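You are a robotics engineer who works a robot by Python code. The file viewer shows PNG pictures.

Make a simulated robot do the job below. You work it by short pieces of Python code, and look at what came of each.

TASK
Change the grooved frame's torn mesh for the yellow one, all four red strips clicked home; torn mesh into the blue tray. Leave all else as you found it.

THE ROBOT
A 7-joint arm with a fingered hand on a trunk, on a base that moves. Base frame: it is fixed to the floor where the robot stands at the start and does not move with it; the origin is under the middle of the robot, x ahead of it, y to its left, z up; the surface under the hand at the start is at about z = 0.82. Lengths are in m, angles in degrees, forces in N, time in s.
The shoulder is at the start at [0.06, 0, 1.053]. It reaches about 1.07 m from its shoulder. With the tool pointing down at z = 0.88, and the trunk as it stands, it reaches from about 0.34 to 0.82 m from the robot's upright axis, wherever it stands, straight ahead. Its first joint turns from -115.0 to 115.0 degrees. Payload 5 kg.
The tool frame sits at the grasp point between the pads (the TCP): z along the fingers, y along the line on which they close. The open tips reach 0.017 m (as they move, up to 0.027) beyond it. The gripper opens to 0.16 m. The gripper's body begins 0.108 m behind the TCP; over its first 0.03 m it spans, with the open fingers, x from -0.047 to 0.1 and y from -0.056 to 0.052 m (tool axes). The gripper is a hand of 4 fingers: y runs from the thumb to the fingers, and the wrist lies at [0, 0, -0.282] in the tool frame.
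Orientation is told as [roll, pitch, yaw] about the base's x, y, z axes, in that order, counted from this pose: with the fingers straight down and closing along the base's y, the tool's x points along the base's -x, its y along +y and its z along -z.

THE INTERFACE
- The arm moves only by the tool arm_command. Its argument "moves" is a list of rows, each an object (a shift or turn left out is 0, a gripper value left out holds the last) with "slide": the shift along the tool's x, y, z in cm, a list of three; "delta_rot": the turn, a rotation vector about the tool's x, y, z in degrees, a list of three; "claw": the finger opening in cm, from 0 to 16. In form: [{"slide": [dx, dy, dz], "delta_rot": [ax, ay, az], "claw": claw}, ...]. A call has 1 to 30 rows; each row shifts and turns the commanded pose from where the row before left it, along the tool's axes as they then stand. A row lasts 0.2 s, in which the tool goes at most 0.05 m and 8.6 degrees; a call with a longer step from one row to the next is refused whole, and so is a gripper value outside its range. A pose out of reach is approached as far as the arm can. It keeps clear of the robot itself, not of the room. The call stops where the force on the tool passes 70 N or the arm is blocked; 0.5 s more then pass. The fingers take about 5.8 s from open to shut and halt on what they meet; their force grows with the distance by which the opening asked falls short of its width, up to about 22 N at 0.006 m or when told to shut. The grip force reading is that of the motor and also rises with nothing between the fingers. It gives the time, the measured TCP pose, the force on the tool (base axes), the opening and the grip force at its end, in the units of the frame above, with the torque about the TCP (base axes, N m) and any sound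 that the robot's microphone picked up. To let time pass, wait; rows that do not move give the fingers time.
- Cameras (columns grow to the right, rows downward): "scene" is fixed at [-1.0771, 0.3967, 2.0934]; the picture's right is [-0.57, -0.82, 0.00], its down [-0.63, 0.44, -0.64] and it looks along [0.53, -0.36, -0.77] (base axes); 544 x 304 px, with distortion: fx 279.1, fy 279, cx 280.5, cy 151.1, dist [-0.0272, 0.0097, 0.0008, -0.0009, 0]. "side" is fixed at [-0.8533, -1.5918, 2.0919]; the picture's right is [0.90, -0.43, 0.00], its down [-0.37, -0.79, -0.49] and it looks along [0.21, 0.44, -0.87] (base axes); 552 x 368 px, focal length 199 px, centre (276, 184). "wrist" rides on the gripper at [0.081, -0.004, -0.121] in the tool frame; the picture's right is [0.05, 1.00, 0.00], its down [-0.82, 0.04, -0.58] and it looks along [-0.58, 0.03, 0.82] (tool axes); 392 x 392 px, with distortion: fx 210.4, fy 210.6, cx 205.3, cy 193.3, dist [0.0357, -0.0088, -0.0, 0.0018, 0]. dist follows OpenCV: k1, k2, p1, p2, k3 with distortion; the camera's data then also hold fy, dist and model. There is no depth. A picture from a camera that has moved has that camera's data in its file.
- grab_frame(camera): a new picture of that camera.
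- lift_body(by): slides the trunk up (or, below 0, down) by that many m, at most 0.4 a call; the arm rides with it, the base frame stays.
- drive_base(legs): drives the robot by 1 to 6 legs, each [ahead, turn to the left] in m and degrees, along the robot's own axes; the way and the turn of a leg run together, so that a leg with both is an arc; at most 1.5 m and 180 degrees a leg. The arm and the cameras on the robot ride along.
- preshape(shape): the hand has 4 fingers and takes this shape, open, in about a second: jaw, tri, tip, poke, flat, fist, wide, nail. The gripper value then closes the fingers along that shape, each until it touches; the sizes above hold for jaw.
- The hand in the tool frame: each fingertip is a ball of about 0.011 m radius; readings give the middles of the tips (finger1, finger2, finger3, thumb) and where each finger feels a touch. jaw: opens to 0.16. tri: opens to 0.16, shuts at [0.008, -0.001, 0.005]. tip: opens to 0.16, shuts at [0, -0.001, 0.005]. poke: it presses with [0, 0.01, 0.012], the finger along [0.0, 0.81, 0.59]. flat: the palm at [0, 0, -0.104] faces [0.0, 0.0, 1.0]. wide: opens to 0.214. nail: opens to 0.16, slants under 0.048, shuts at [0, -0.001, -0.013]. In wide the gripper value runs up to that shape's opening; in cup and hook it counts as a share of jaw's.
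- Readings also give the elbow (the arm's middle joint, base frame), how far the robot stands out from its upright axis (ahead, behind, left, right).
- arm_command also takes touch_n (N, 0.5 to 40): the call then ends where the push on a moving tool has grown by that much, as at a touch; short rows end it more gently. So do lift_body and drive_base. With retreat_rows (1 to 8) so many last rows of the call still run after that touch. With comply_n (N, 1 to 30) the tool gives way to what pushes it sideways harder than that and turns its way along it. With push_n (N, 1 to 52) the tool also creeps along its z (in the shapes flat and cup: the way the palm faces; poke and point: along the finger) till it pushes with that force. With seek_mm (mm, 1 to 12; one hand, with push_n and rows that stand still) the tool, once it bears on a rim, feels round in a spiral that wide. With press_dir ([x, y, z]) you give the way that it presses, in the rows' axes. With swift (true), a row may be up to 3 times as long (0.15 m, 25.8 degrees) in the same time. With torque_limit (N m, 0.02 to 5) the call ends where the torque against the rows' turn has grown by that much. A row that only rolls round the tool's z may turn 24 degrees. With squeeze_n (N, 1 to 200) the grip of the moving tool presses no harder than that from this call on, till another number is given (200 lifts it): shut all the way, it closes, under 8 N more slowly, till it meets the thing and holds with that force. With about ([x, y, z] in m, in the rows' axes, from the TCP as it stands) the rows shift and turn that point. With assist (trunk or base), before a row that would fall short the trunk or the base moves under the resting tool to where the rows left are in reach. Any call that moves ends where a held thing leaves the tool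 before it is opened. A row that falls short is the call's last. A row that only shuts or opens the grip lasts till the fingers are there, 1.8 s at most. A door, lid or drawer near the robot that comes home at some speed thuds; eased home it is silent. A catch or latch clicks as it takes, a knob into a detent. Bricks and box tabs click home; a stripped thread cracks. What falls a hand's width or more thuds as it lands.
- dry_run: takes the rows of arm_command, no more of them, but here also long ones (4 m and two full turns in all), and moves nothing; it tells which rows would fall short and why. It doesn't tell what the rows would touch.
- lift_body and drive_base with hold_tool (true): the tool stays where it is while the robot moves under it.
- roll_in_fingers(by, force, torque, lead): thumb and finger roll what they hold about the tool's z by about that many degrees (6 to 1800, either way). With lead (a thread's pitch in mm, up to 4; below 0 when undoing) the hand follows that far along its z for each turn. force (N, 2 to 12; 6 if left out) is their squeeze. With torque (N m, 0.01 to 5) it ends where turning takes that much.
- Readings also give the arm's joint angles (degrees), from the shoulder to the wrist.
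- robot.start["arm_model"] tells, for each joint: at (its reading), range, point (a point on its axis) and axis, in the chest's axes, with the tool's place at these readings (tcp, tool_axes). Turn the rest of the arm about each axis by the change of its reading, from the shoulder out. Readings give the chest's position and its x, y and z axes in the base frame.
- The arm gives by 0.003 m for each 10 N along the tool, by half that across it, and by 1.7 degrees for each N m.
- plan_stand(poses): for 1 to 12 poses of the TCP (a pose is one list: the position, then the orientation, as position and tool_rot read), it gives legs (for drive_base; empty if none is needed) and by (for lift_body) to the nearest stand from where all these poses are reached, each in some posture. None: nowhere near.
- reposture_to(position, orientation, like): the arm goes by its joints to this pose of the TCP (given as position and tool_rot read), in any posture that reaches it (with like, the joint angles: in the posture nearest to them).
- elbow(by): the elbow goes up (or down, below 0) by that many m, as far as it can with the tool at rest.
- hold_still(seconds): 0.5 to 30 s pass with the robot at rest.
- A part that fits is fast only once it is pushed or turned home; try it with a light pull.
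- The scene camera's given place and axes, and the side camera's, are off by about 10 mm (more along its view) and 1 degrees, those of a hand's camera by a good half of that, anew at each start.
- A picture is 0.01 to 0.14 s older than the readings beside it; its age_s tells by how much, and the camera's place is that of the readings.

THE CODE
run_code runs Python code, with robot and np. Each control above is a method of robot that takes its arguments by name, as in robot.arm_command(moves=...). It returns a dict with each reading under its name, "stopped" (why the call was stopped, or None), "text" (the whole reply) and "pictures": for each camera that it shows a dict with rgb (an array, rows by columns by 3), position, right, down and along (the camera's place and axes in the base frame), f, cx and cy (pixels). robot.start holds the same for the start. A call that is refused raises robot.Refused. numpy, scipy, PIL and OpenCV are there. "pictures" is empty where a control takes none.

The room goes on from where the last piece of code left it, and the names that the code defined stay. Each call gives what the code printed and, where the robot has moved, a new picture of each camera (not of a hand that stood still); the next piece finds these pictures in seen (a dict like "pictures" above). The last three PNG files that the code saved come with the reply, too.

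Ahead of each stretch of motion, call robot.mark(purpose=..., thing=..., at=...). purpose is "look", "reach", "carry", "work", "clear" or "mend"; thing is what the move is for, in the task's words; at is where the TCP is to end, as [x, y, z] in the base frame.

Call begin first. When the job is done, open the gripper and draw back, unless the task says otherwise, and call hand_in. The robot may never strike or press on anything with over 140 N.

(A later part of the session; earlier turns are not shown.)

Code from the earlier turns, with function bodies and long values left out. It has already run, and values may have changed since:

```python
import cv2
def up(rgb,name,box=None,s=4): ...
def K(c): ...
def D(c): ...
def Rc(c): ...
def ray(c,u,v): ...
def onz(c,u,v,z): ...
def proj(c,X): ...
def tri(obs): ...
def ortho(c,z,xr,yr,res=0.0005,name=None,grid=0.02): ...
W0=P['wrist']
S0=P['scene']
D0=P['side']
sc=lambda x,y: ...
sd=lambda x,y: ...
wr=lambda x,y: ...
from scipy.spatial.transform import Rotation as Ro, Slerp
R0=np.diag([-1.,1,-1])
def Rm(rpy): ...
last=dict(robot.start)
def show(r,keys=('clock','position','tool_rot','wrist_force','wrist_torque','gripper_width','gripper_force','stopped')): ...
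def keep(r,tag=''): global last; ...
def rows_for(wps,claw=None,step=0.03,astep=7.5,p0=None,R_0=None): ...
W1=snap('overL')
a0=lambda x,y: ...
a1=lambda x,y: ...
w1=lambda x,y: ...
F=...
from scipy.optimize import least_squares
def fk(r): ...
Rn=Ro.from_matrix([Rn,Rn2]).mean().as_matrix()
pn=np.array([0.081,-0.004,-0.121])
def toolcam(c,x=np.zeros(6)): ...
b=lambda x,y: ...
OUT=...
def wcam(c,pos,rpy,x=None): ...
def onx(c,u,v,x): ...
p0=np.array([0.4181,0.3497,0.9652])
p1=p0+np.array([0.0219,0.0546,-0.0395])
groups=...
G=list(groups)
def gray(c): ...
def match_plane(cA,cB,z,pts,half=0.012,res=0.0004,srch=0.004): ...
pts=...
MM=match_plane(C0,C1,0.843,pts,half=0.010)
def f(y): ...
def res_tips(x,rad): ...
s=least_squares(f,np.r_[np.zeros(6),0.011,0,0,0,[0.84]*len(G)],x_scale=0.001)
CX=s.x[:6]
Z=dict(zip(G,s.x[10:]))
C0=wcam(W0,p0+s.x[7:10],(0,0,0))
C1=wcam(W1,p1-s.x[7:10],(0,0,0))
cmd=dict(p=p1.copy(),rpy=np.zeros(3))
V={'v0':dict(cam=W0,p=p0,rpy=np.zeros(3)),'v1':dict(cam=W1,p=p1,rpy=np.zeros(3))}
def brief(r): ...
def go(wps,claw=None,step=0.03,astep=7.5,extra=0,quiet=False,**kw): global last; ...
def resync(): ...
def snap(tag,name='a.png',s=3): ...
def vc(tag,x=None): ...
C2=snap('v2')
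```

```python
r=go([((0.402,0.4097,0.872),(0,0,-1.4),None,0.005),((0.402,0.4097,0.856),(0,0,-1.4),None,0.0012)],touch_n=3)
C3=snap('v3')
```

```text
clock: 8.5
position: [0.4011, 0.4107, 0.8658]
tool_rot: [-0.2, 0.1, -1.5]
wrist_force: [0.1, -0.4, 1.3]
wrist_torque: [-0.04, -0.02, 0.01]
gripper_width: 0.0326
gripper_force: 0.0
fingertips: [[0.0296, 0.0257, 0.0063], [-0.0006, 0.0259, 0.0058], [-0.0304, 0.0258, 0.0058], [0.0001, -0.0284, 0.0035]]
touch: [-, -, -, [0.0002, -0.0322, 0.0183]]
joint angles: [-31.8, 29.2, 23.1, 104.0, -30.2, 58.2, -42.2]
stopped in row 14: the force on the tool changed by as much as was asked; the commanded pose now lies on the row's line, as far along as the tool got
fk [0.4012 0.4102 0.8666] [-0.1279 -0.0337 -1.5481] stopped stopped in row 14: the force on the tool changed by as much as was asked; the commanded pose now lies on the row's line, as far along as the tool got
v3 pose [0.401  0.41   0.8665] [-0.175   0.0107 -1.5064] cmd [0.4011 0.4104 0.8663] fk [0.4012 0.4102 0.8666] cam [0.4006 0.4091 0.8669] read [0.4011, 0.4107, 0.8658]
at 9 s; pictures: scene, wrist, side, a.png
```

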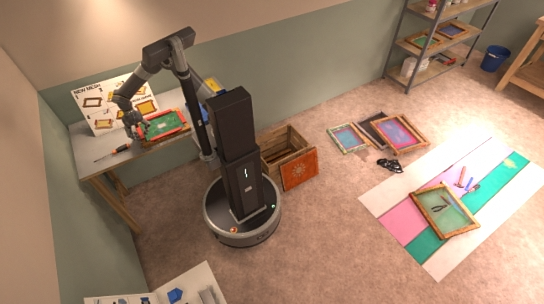

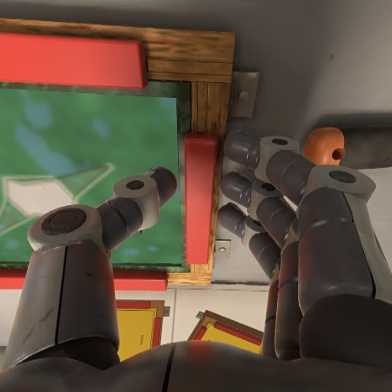

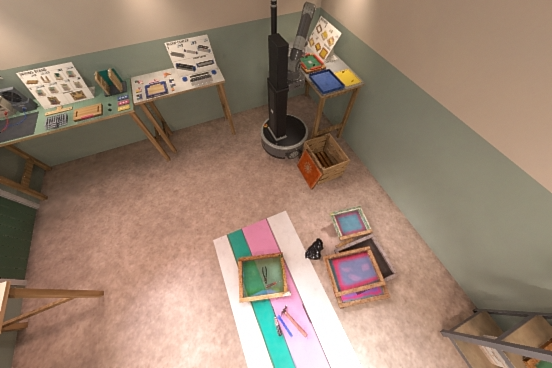

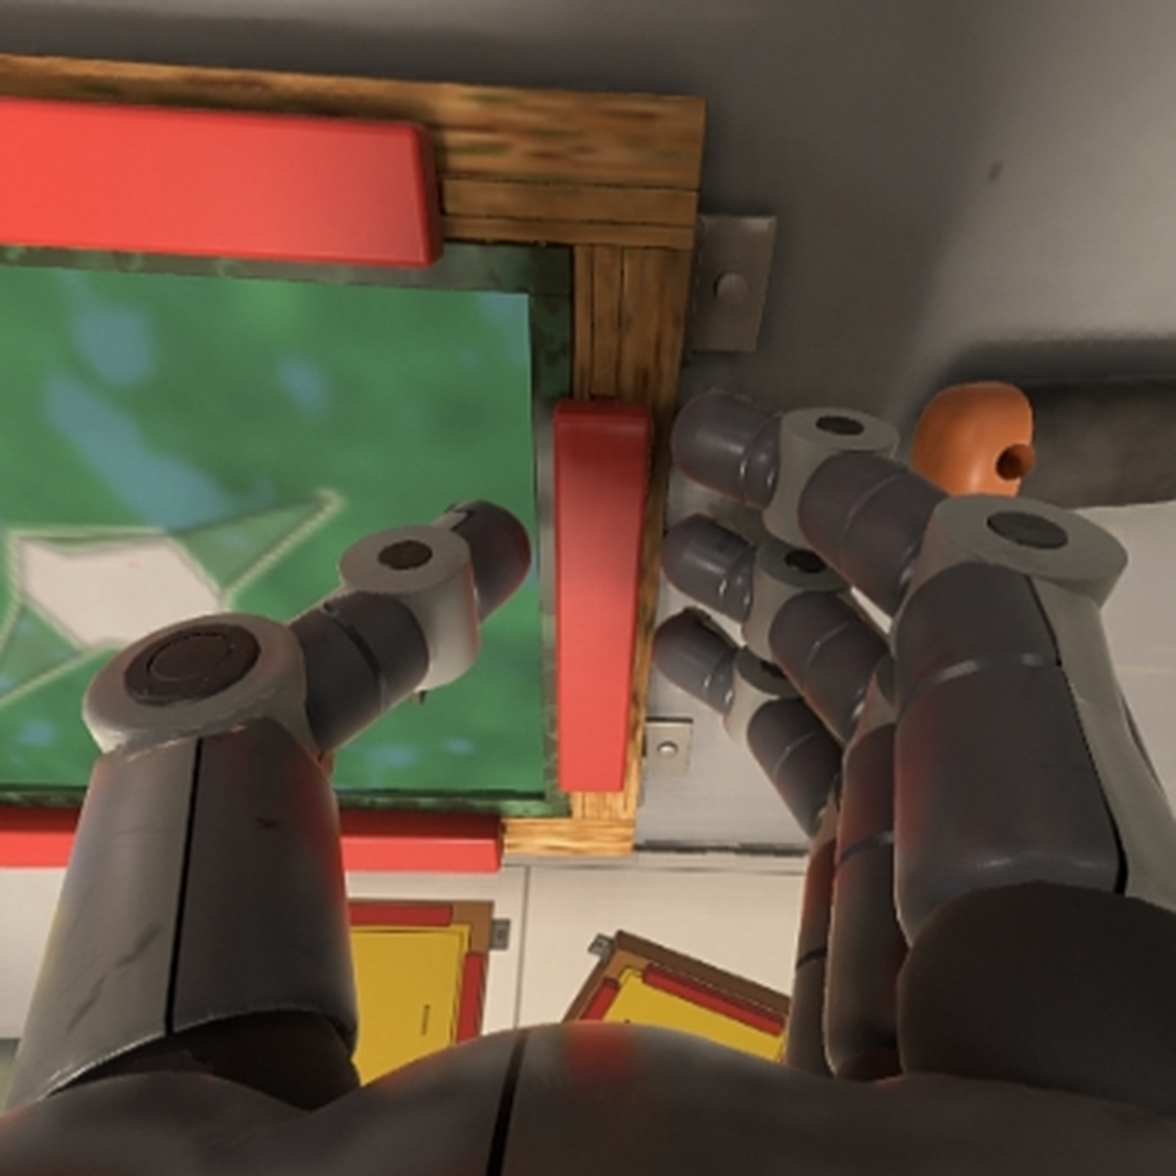

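```python
def act(rows,quiet=False,**kw):
    global last
    r=robot.arm_command(moves=rows,**kw);last=r
    if r['stopped'] or 'push_n' in kw or 'comply_n' in kw: resync()
    if not quiet: brief(r)
    return r
r=act([dict(claw=0),{},{}],push_n=4)
C4=snap('v4')
```

```text
clock: 10.5
position: [0.4009, 0.4106, 0.8654]
tool_rot: [0.1, -0.1, -1.6]
wrist_force: [0.5, 0.5, 5.4]
mean force: [-0.27, 0.76, 4.4]
wrist_torque: [0.05, -0.05, -0.03]
gripper_width: 0.019
gripper_force: 22.2
fingertips: [[0.0305, 0.0204, 0.0065], [-0.0007, 0.0191, 0.0057], [-0.0299, 0.0188, 0.0068], [-0.0003, -0.0202, 0.0033]]
touch: [[0.0312, 0.0119, 0.0068], [0.0012, 0.0123, 0.008], [-0.029, 0.0117, 0.0073], [0.0002, -0.0111, 0.0054]]
joint angles: [-31.7, 29.1, 23.2, 104.3, -30.0, 57.6, -42.0]
fk [0.4006 0.4106 0.8661] [ 0.1898 -0.1344 -1.5329] stopped None
v4 pose [0.4009 0.4103 0.866 ] [ 0.1423 -0.1194 -1.5432] cmd [0.4007 0.4106 0.8658] fk [0.4006 0.4106 0.8661] cam [0.4016 0.4094 0.8663] read [0.4009, 0.4106, 0.8654]
at 11 s; pictures: scene, wrist, side, a.png
```

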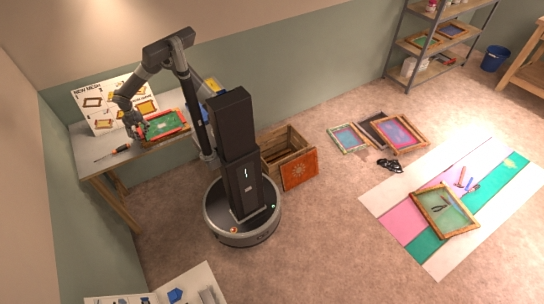

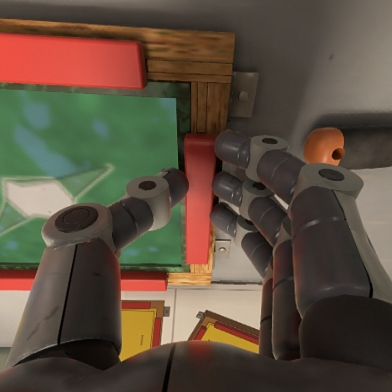

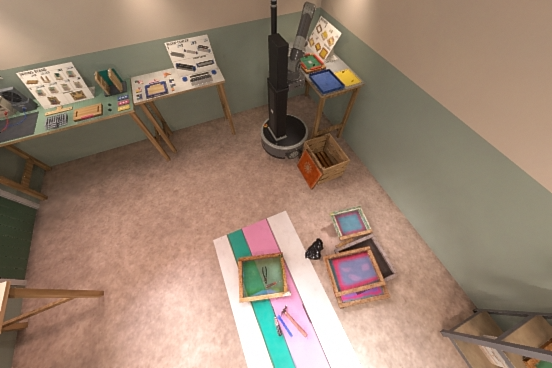

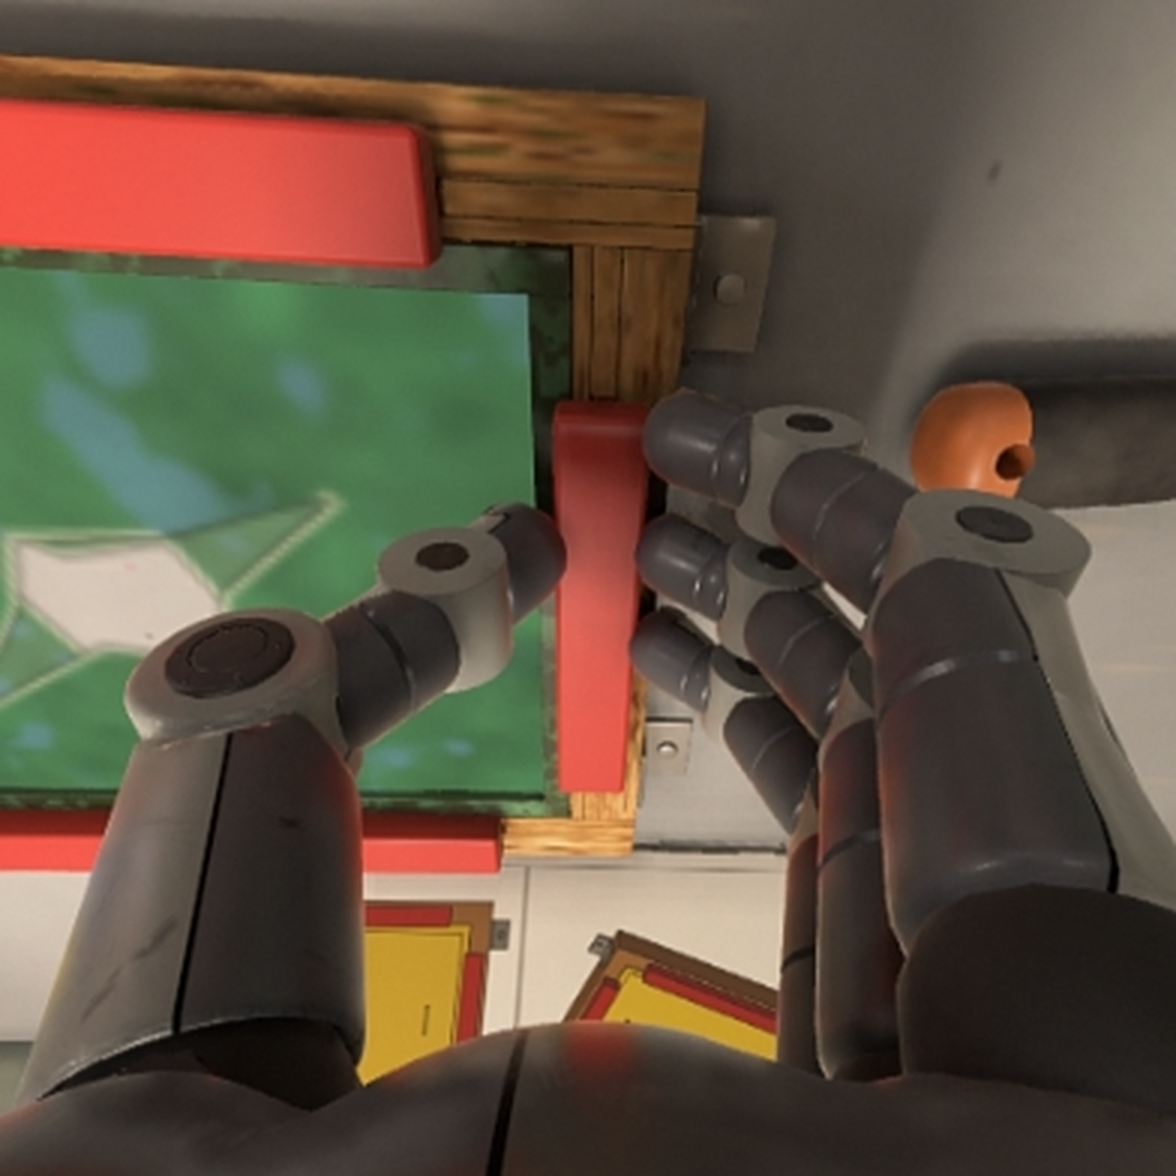

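```python
GL=dict(p=np.array([0.4009,0.4103,0.866]),rpy=np.array([0,0,-1.5]))
robot.mark(purpose='work',thing='left short red strip',at=[0.401,0.410,0.895])
r=act([dict(slide=[0,0,-0.1]) for _ in range(6)]);cmd['p']=cmd['p']+[0,0,0.006]
C5=snap('v5')
```

```text
clock: 12.2
position: [0.4007, 0.4092, 0.8707]
tool_rot: [0.0, -0.1, -1.6]
wrist_force: [0.7, -1.1, -0.7]
wrist_torque: [0.01, -0.02, 0.01]
gripper_width: 0.0183
gripper_force: 22.2
fingertips: [[0.0295, 0.0183, 0.0064], [-0.0007, 0.0191, 0.0057], [-0.0299, 0.0188, 0.0068], [-0.0003, -0.0202, 0.0033]]
touch: [[0.0294, 0.0108, 0.0063], [-0.0006, 0.011, 0.0065], [-0.0297, 0.0113, 0.0057], [0.0001, -0.0114, 0.0061]]
joint angles: [-31.6, 28.7, 23.3, 104.1, -30.1, 58.5, -42.4]
heard: pop
fk [0.4009 0.4098 0.8708] [-0.0158 -0.0863 -1.569 ] stopped None
v5 pose [0.4011 0.4096 0.8708] [-0.029  -0.0897 -1.5748] cmd [0.4007 0.4106 0.8718] fk [0.4009 0.4098 0.8708] cam [0.402  0.4095 0.8709] read [0.4007, 0.4092, 0.8707]
at 12 s; pictures: scene, wrist, side, a.png
```

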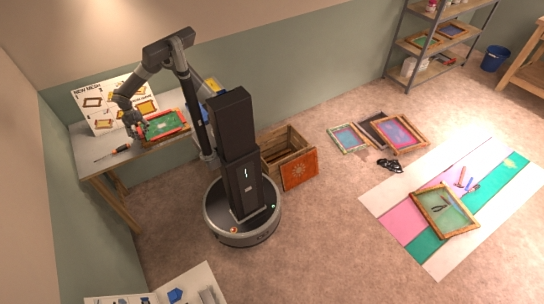

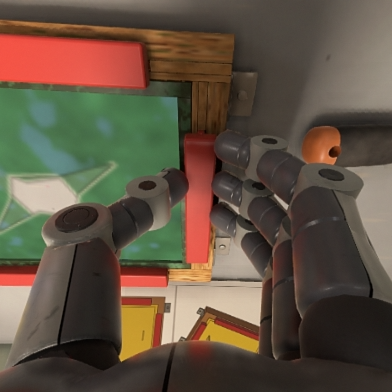

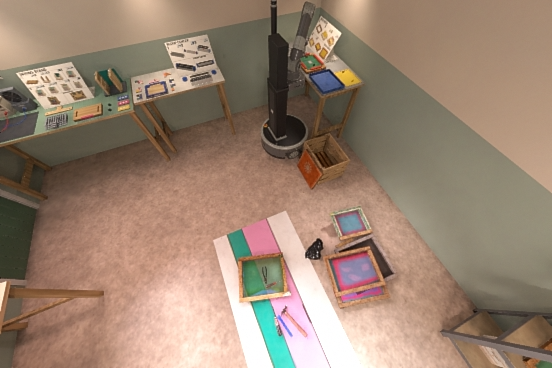

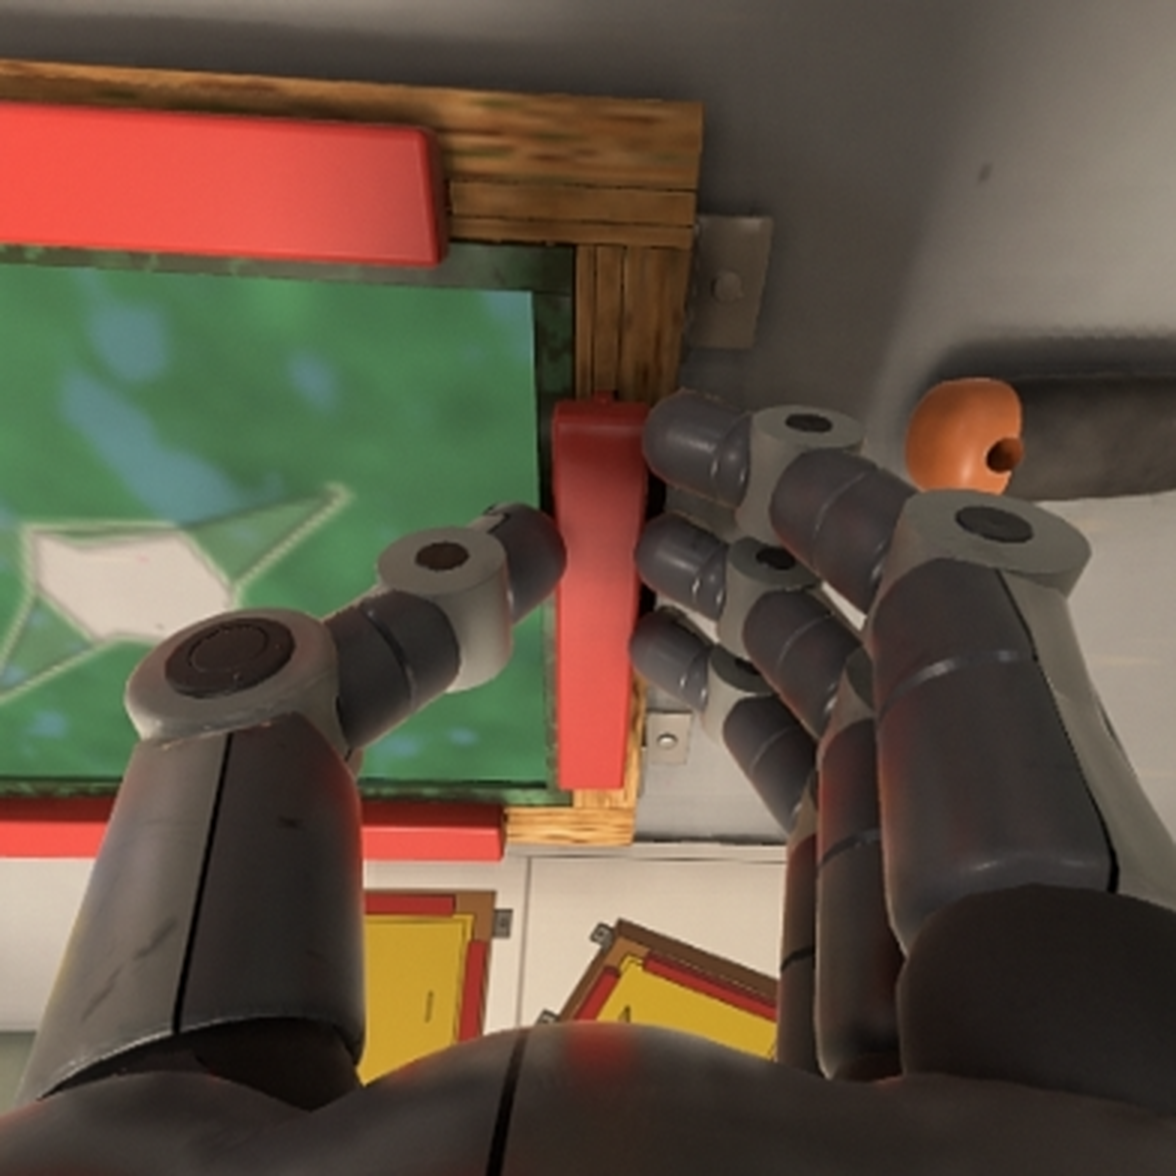

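```python
robot.mark(purpose='carry',thing='left short red strip',at=[0.45,0.475,0.845])
r=go([((0.4007,0.4106,0.886),(0,0,-1.5),None,0.004),((0.405,0.415,0.900),(0,0,-1.5),None,0.008),((0.425,0.455,0.903),(0,0,-1.5),None,0.012)])
C6=snap('v6')
up(C6['rgb'],'b.png',(90,80,260,280),6)
g=robot.grab_frame(camera='scene')['pictures']['scene'];up(g['rgb'],'c.png',(100,90,200,160),12)
```

```text
clock: 14.6
position: [0.4245, 0.4552, 0.9009]
tool_rot: [-0.2, 0.1, -1.4]
wrist_force: [0.1, -0.1, -0.2]
wrist_torque: [0.04, 0.02, -0.02]
gripper_width: 0.0183
gripper_force: 22.2
fingertips: [[0.0295, 0.0183, 0.0064], [-0.0007, 0.0191, 0.0057], [-0.0299, 0.0188, 0.0068], [-0.0001, -0.0207, 0.0044]]
touch: [[0.0297, 0.0108, 0.0065], [0.0003, 0.0113, 0.0053], [-0.0299, 0.0109, 0.0056], [0.0002, -0.0109, 0.0065]]
joint angles: [-34.3, 32.7, 23.0, 92.1, -33.2, 68.4, -45.6]
fk [0.4252 0.4545 0.9026] [-0.1124  0.0206 -1.4854] stopped None
v6 pose [0.4254 0.4549 0.9019] [-0.1613  0.0548 -1.4571] cmd [0.425 0.455 0.903] fk [0.4252 0.4545 0.9026] cam [0.4266 0.4553 0.9013] read [0.4245, 0.4552, 0.9009]
at 15 s; pictures: scene, wrist, side, a.png, b.png, c.png
```

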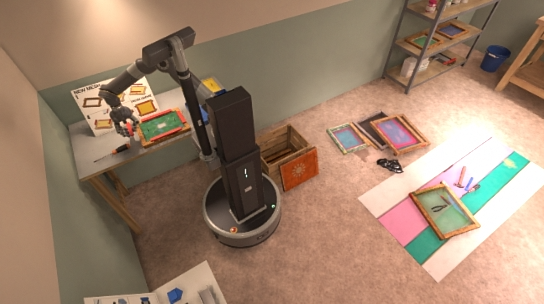

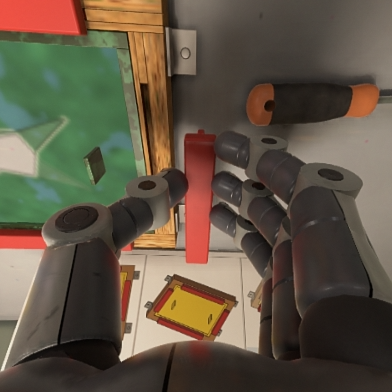

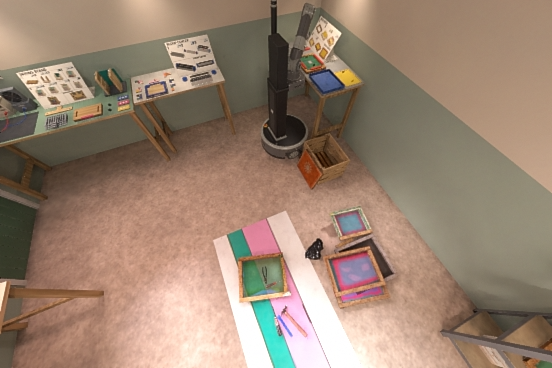

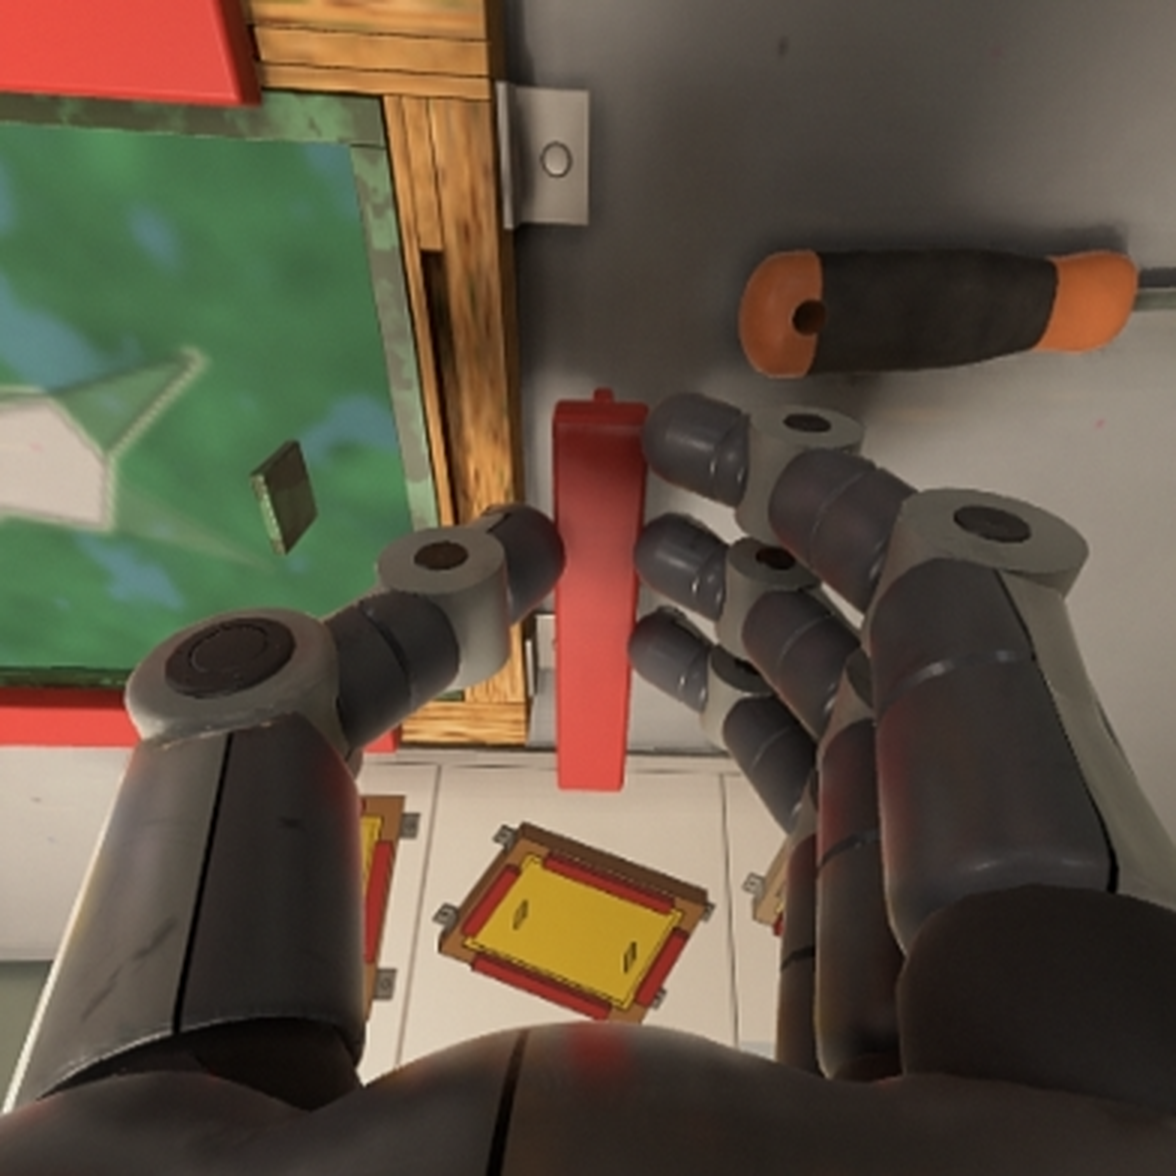

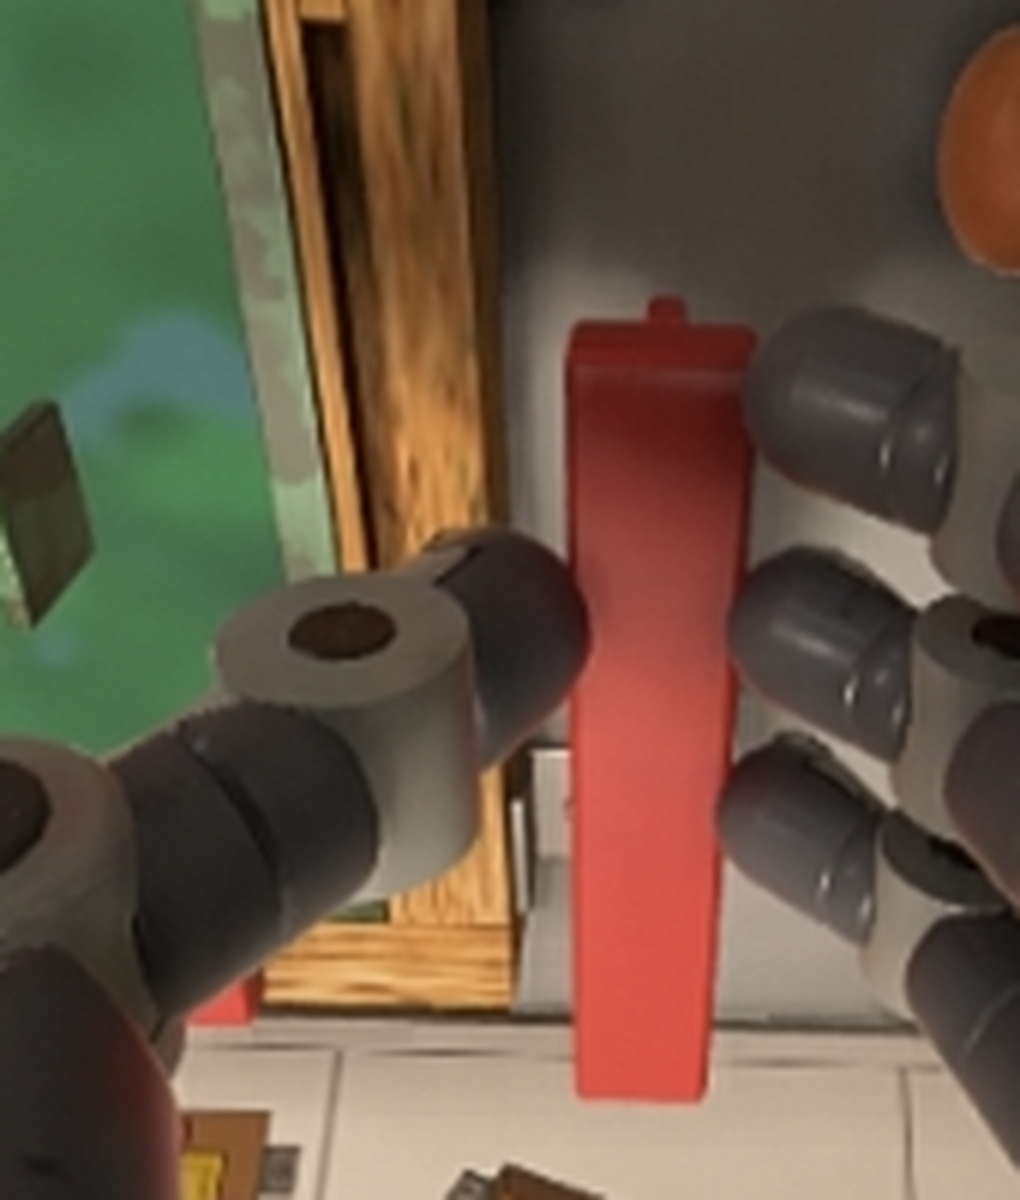

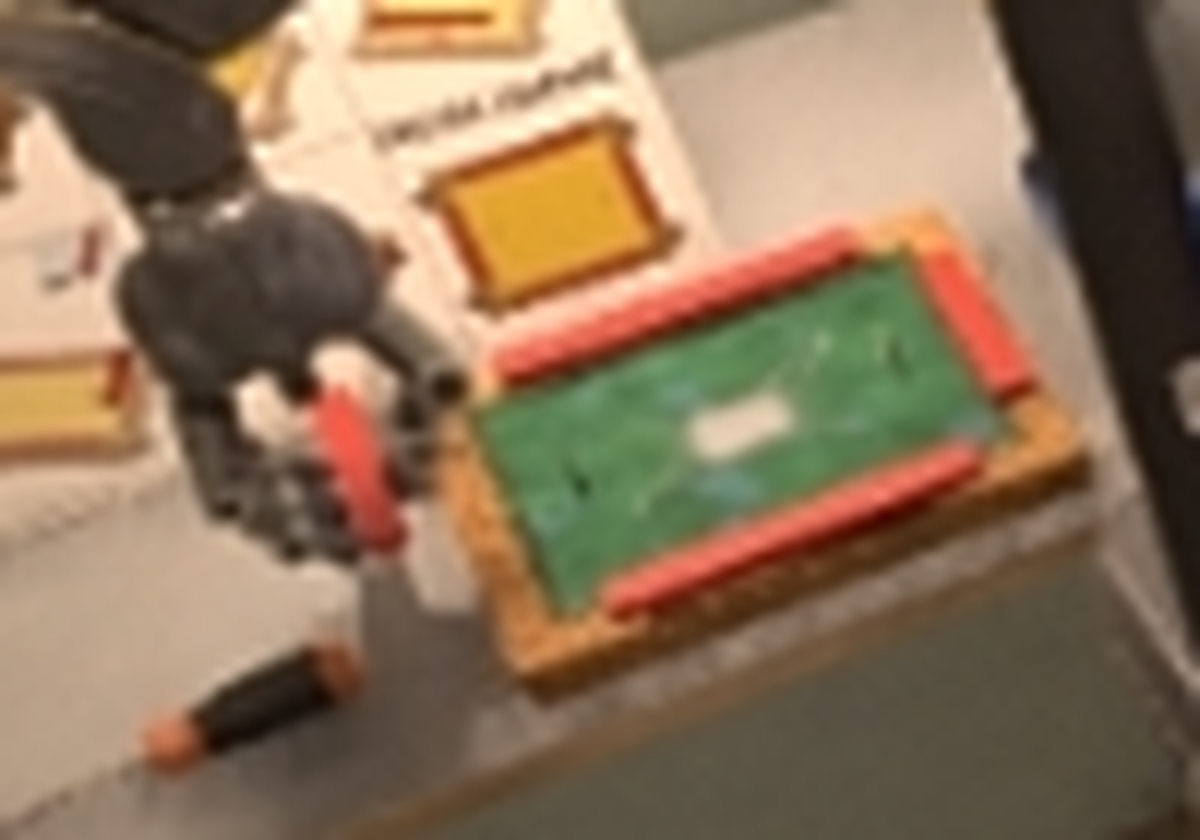

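```python
C0=vc('v0')
for n,(u,v,z) in dict(yel1=(8,647,.823),yel2=(22,845,.823),yeltab=(5,770,.835),tray=(60,592,.82),tray2=(8,640,.84),postBR=(394,660,.82),tablefar=(330,870,.82),post2=(338,1000,.93)).items(): print(n,onz(C0,u/3-.5,v/3-.5,z))
for n,(u,v,z) in dict(h1=(738,312,.837),h2=(850,250,.837),h3=(850,372,.837),h4=(1137,290,.833),post=(680,750,.82),gr1=(420,251,.851),gr2=(443,251,.851)).items(): print(n,onz(C6,u/3-.5,v/3-.5,z))
def fixcam(c,obs):
    def mk(x):
        R=Rc(c)@Ro.from_rotvec(x[3:]).as_matrix();d=dict(c);d.update(position=c['position']+x[:3],right=R[:,0],down=R[:,1],along=R[:,2]);return d
    s=least_squares(lambda x:np.r_[np.concatenate([(proj(mk(x),X)[0]-np.array(o[1:]))/0.7 for X,o in obs]),x[:3]/0.01,x[3:]/0.017],np.zeros(6),x_scale=0.01)
    print(s.fun.round(1));return mk(s.x)
Sf=fixcam(S0,[((0.552,0.424,0.85),sc(520,510)),((0.546,0.124,0.85),sc(828,402)),((0.307,0.13,0.85),sc(915,538)),((0.313,0.43,0.85),sc(585,660)),((0.425,0.279,0.848),sc(712,527))])
Df=fixcam(D0,[((0.546,0.124,0.85),sd(500,598)),((0.307,0.13,0.85),sd(335,642)),((0.425,0.279,0.848),sd(360,558)),((0.552,0.424,0.85),sd(372,478))])
Sf['rgb']=seen['scene']['rgb'];Df['rgb']=seen['side']['rgb']
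ortho(Df,0.82,(0.22,0.85),(-0.35,0.55),res=0.00075,name='a.png',grid=0.05)
ortho(Sf,0.82,(0.22,0.85),(-0.3,0.9),res=0.001,name='b.png',grid=0.05)
up(seen['scene']['rgb'],'c.png',(65,65,175,140),12)
tc=toolcam(C6,CX)
for n,(u,v) in dict(topL=(568,366),topR=(755,373),botL=(570,322),botR=(757,328),tgL=(650,297),tgR=(685,298),tgL0=(647,320),tgR0=(688,322)).items(): print(n,onx(tc,90+u/6-.5,80+v/6-.5,0.033))
```

```text
yel1 [0.5784 0.0338 0.823 ]
yel2 [ 0.7626 -0.0448  0.823 ]
yeltab [ 0.666  -0.0008  0.835 ]
tray [0.5424 0.0741 0.82  ]
tray2 [0.5582 0.0562 0.84  ]
postBR [0.5836 0.2362 0.82  ]
tablefar [0.7965 0.1568 0.82  ]
post2 [0.7362 0.2138 0.93  ]
h1 [0.3826 0.4928 0.837 ]
h2 [0.367  0.5204 0.837 ]
h3 [0.3987 0.528  0.837 ]
h4 [0.3769 0.6031 0.833 ]
post [0.5871 0.4938 0.82  ]
gr1 [0.3673 0.41   0.851 ]
gr2 [0.3672 0.4156 0.851 ]
[-0.7 -0.4 -0.  -1.4  0.2 -0.2  0.1  1.6  0.6  0.1 -0.5 -0.1  0.3  1.4
  0.2 -0.7]
[ 0.8 -0.  -1.1  0.8 -1.3  0.1  1.5 -0.7 -0.3 -0.1 -0.1  0.1 -0.2  0.2]
topL [ 0.033  -0.0101  0.0036]
topR [0.033  0.0096 0.0038]
botL [ 0.033  -0.0109  0.017 ]
botR [0.033  0.0105 0.0176]
tgL [ 0.033  -0.002   0.0269]
tgR [0.033  0.0022 0.0271]
tgL0 [ 0.033  -0.0022  0.0188]
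tgR0 [0.033  0.0026 0.0187]
at 15 s; pictures: a.png, b.png, c.png
```

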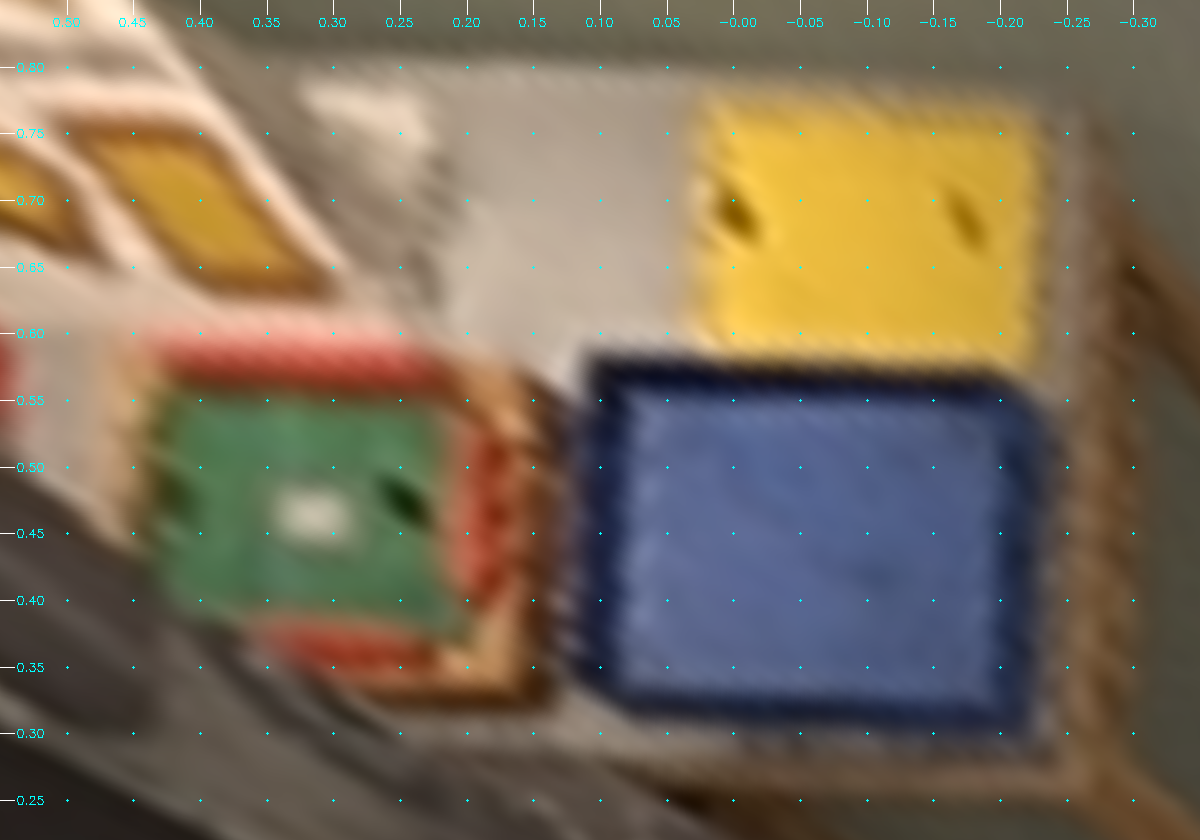

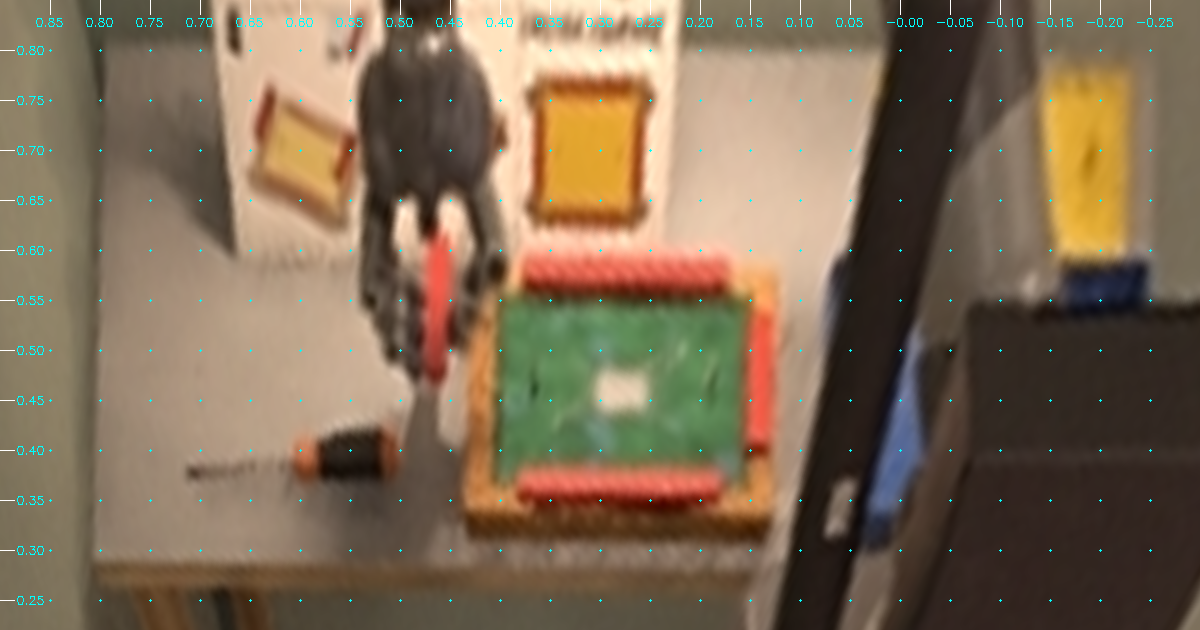

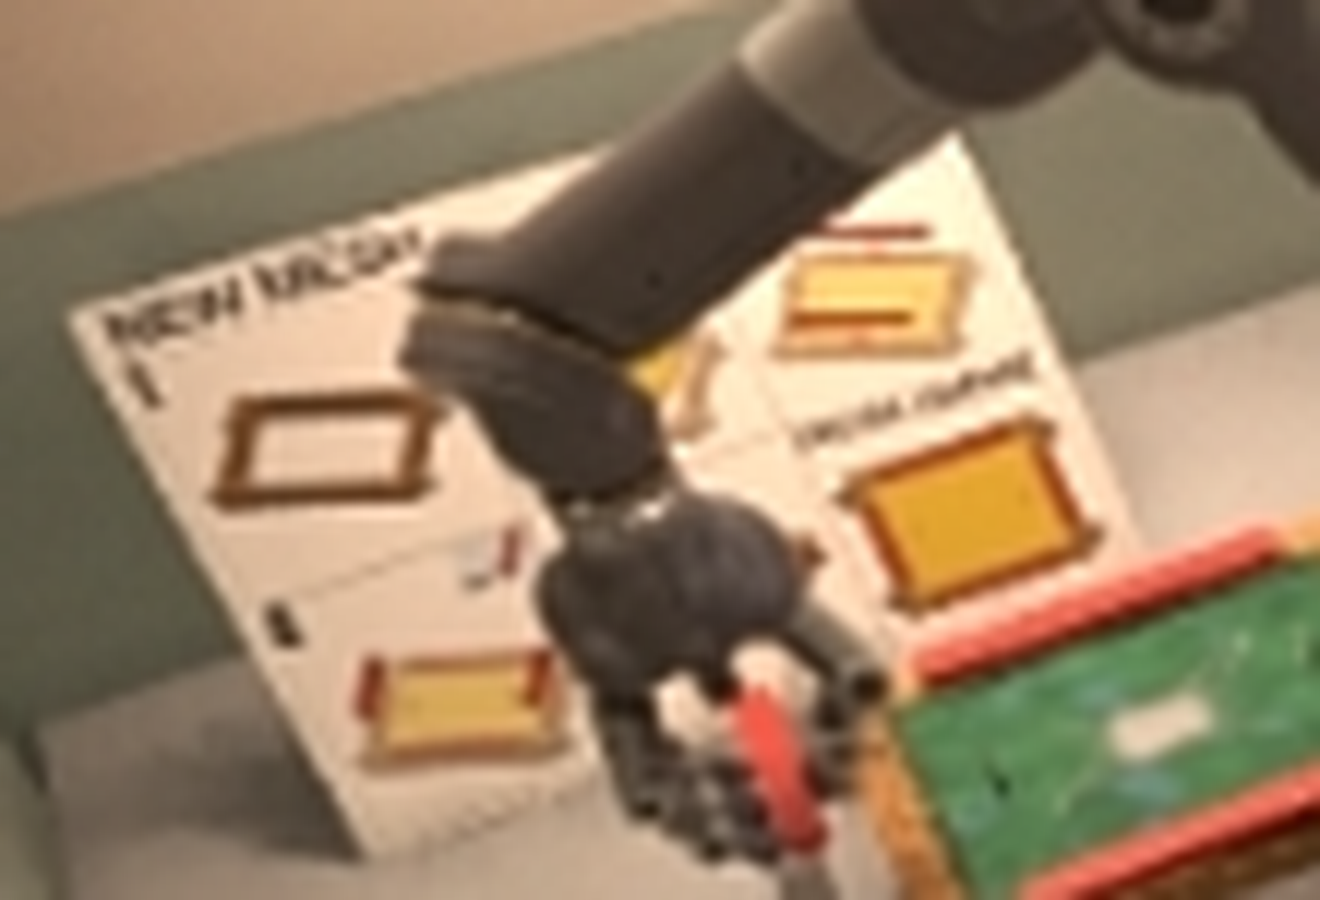

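```python
robot.mark(purpose='carry',thing='left short red strip',at=[0.462,0.488,0.844])
r=go([((0.455,0.483,0.885),(0,0,-1.5),None,0.016),((0.462,0.488,0.868),(0,0,-1.5),None,0.011),((0.462,0.488,0.852),(0,0,-1.5),None,0.008)],quiet=True)
r=go([((0.462,0.488,0.836),(0,0,-1.5),None,0.001)],touch_n=2)
C7=snap('v7')
```

```text
clock: 18.2
position: [0.4628, 0.4874, 0.8457]
tool_rot: [0.0, -0.2, -1.5]
wrist_force: [0.0, -1.0, 1.0]
wrist_torque: [0.01, 0.01, -0.02]
gripper_width: 0.0183
gripper_force: 22.1
fingertips: [[0.0295, 0.0183, 0.0064], [-0.0007, 0.0191, 0.0057], [-0.0299, 0.0188, 0.0068], [-0.0001, -0.0207, 0.0044]]
touch: [[0.0304, 0.0108, 0.0058], [-0.0002, 0.011, 0.0064], [-0.0302, 0.0115, 0.0056], [-0.0001, -0.0112, 0.0061]]
joint angles: [-36.4, 43.0, 21.1, 83.3, -35.3, 66.5, -45.0]
stopped in row 7: the force on the tool changed by as much as was asked; the commanded pose now lies on the row's line, as far along as the tool got
fk [0.4619 0.4873 0.8462] [ 0.119  -0.1503 -1.4289] stopped stopped in row 7: the force on the tool changed by as much as was asked; the commanded pose now lies on the row's line, as far along as the tool got
v7 pose [0.4621 0.4874 0.846 ] [ 0.0853 -0.1724 -1.4802] cmd [0.4623 0.4873 0.846 ] fk [0.4619 0.4873 0.8462] cam [0.4616 0.4879 0.846 ] read [0.4628, 0.4874, 0.8457]
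at 18 s; pictures: scene, wrist, side, a.png
```

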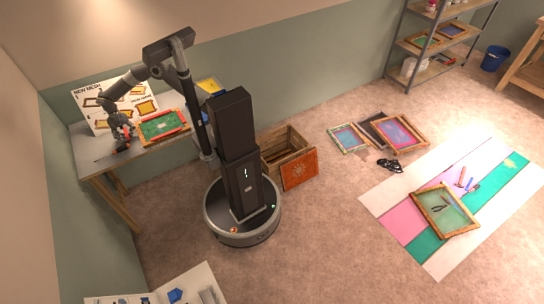

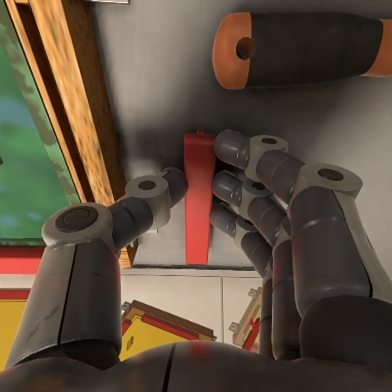

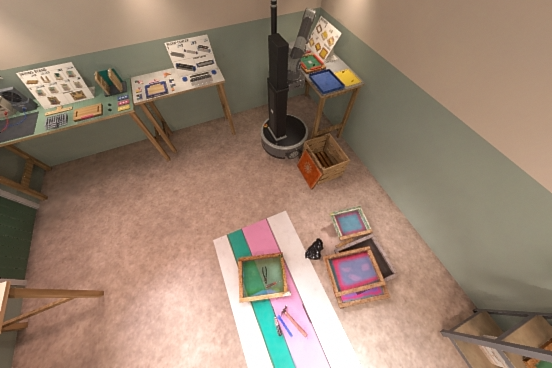

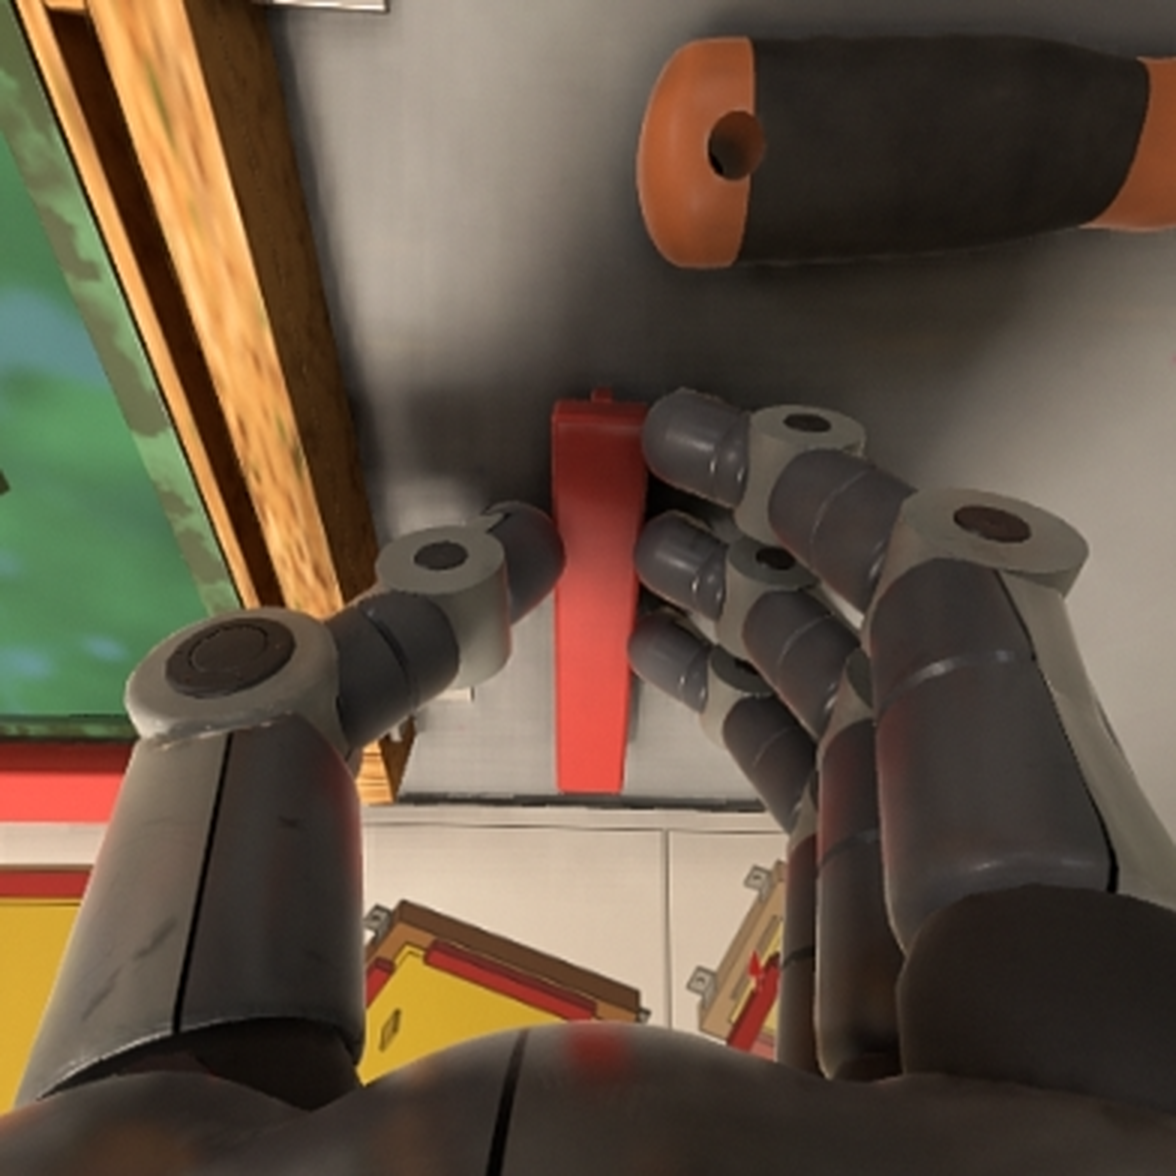

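```python
PL=dict(p=V['v7']['p'].copy(),rpy=np.array([0,0,-1.5]))
robot.mark(purpose='clear',thing='left short red strip',at=[0.462,0.487,0.89])
r=act([dict(claw=3.1),{},{}])
C8=snap('v8')
```

```text
clock: 19.8
position: [0.4628, 0.4875, 0.8455]
tool_rot: [0.1, -0.1, -1.5]
wrist_force: [0.0, 0.4, 1.1]
mean force: [0.09, 0.1, 0.61]
wrist_torque: [0.03, -0.03, 0.03]
gripper_width: 0.0298
gripper_force: 0.0
fingertips: [[0.0305, 0.0257, 0.0062], [-0.0002, 0.0259, 0.0063], [-0.0293, 0.0259, 0.0058], [0.0002, -0.0287, 0.0045]]
joint angles: [-36.4, 43.0, 21.1, 83.3, -35.3, 66.4, -45.0]
fk [0.4623 0.4877 0.8462] [ 0.1799 -0.2059 -1.379 ] stopped None
v8 pose [0.4622 0.4877 0.8459] [ 0.1432 -0.1527 -1.4615] cmd [0.4623 0.4873 0.846 ] fk [0.4623 0.4877 0.8462] cam [0.4615 0.4882 0.8456] read [0.4628, 0.4875, 0.8455]
at 20 s; pictures: scene, wrist, side, a.png
```

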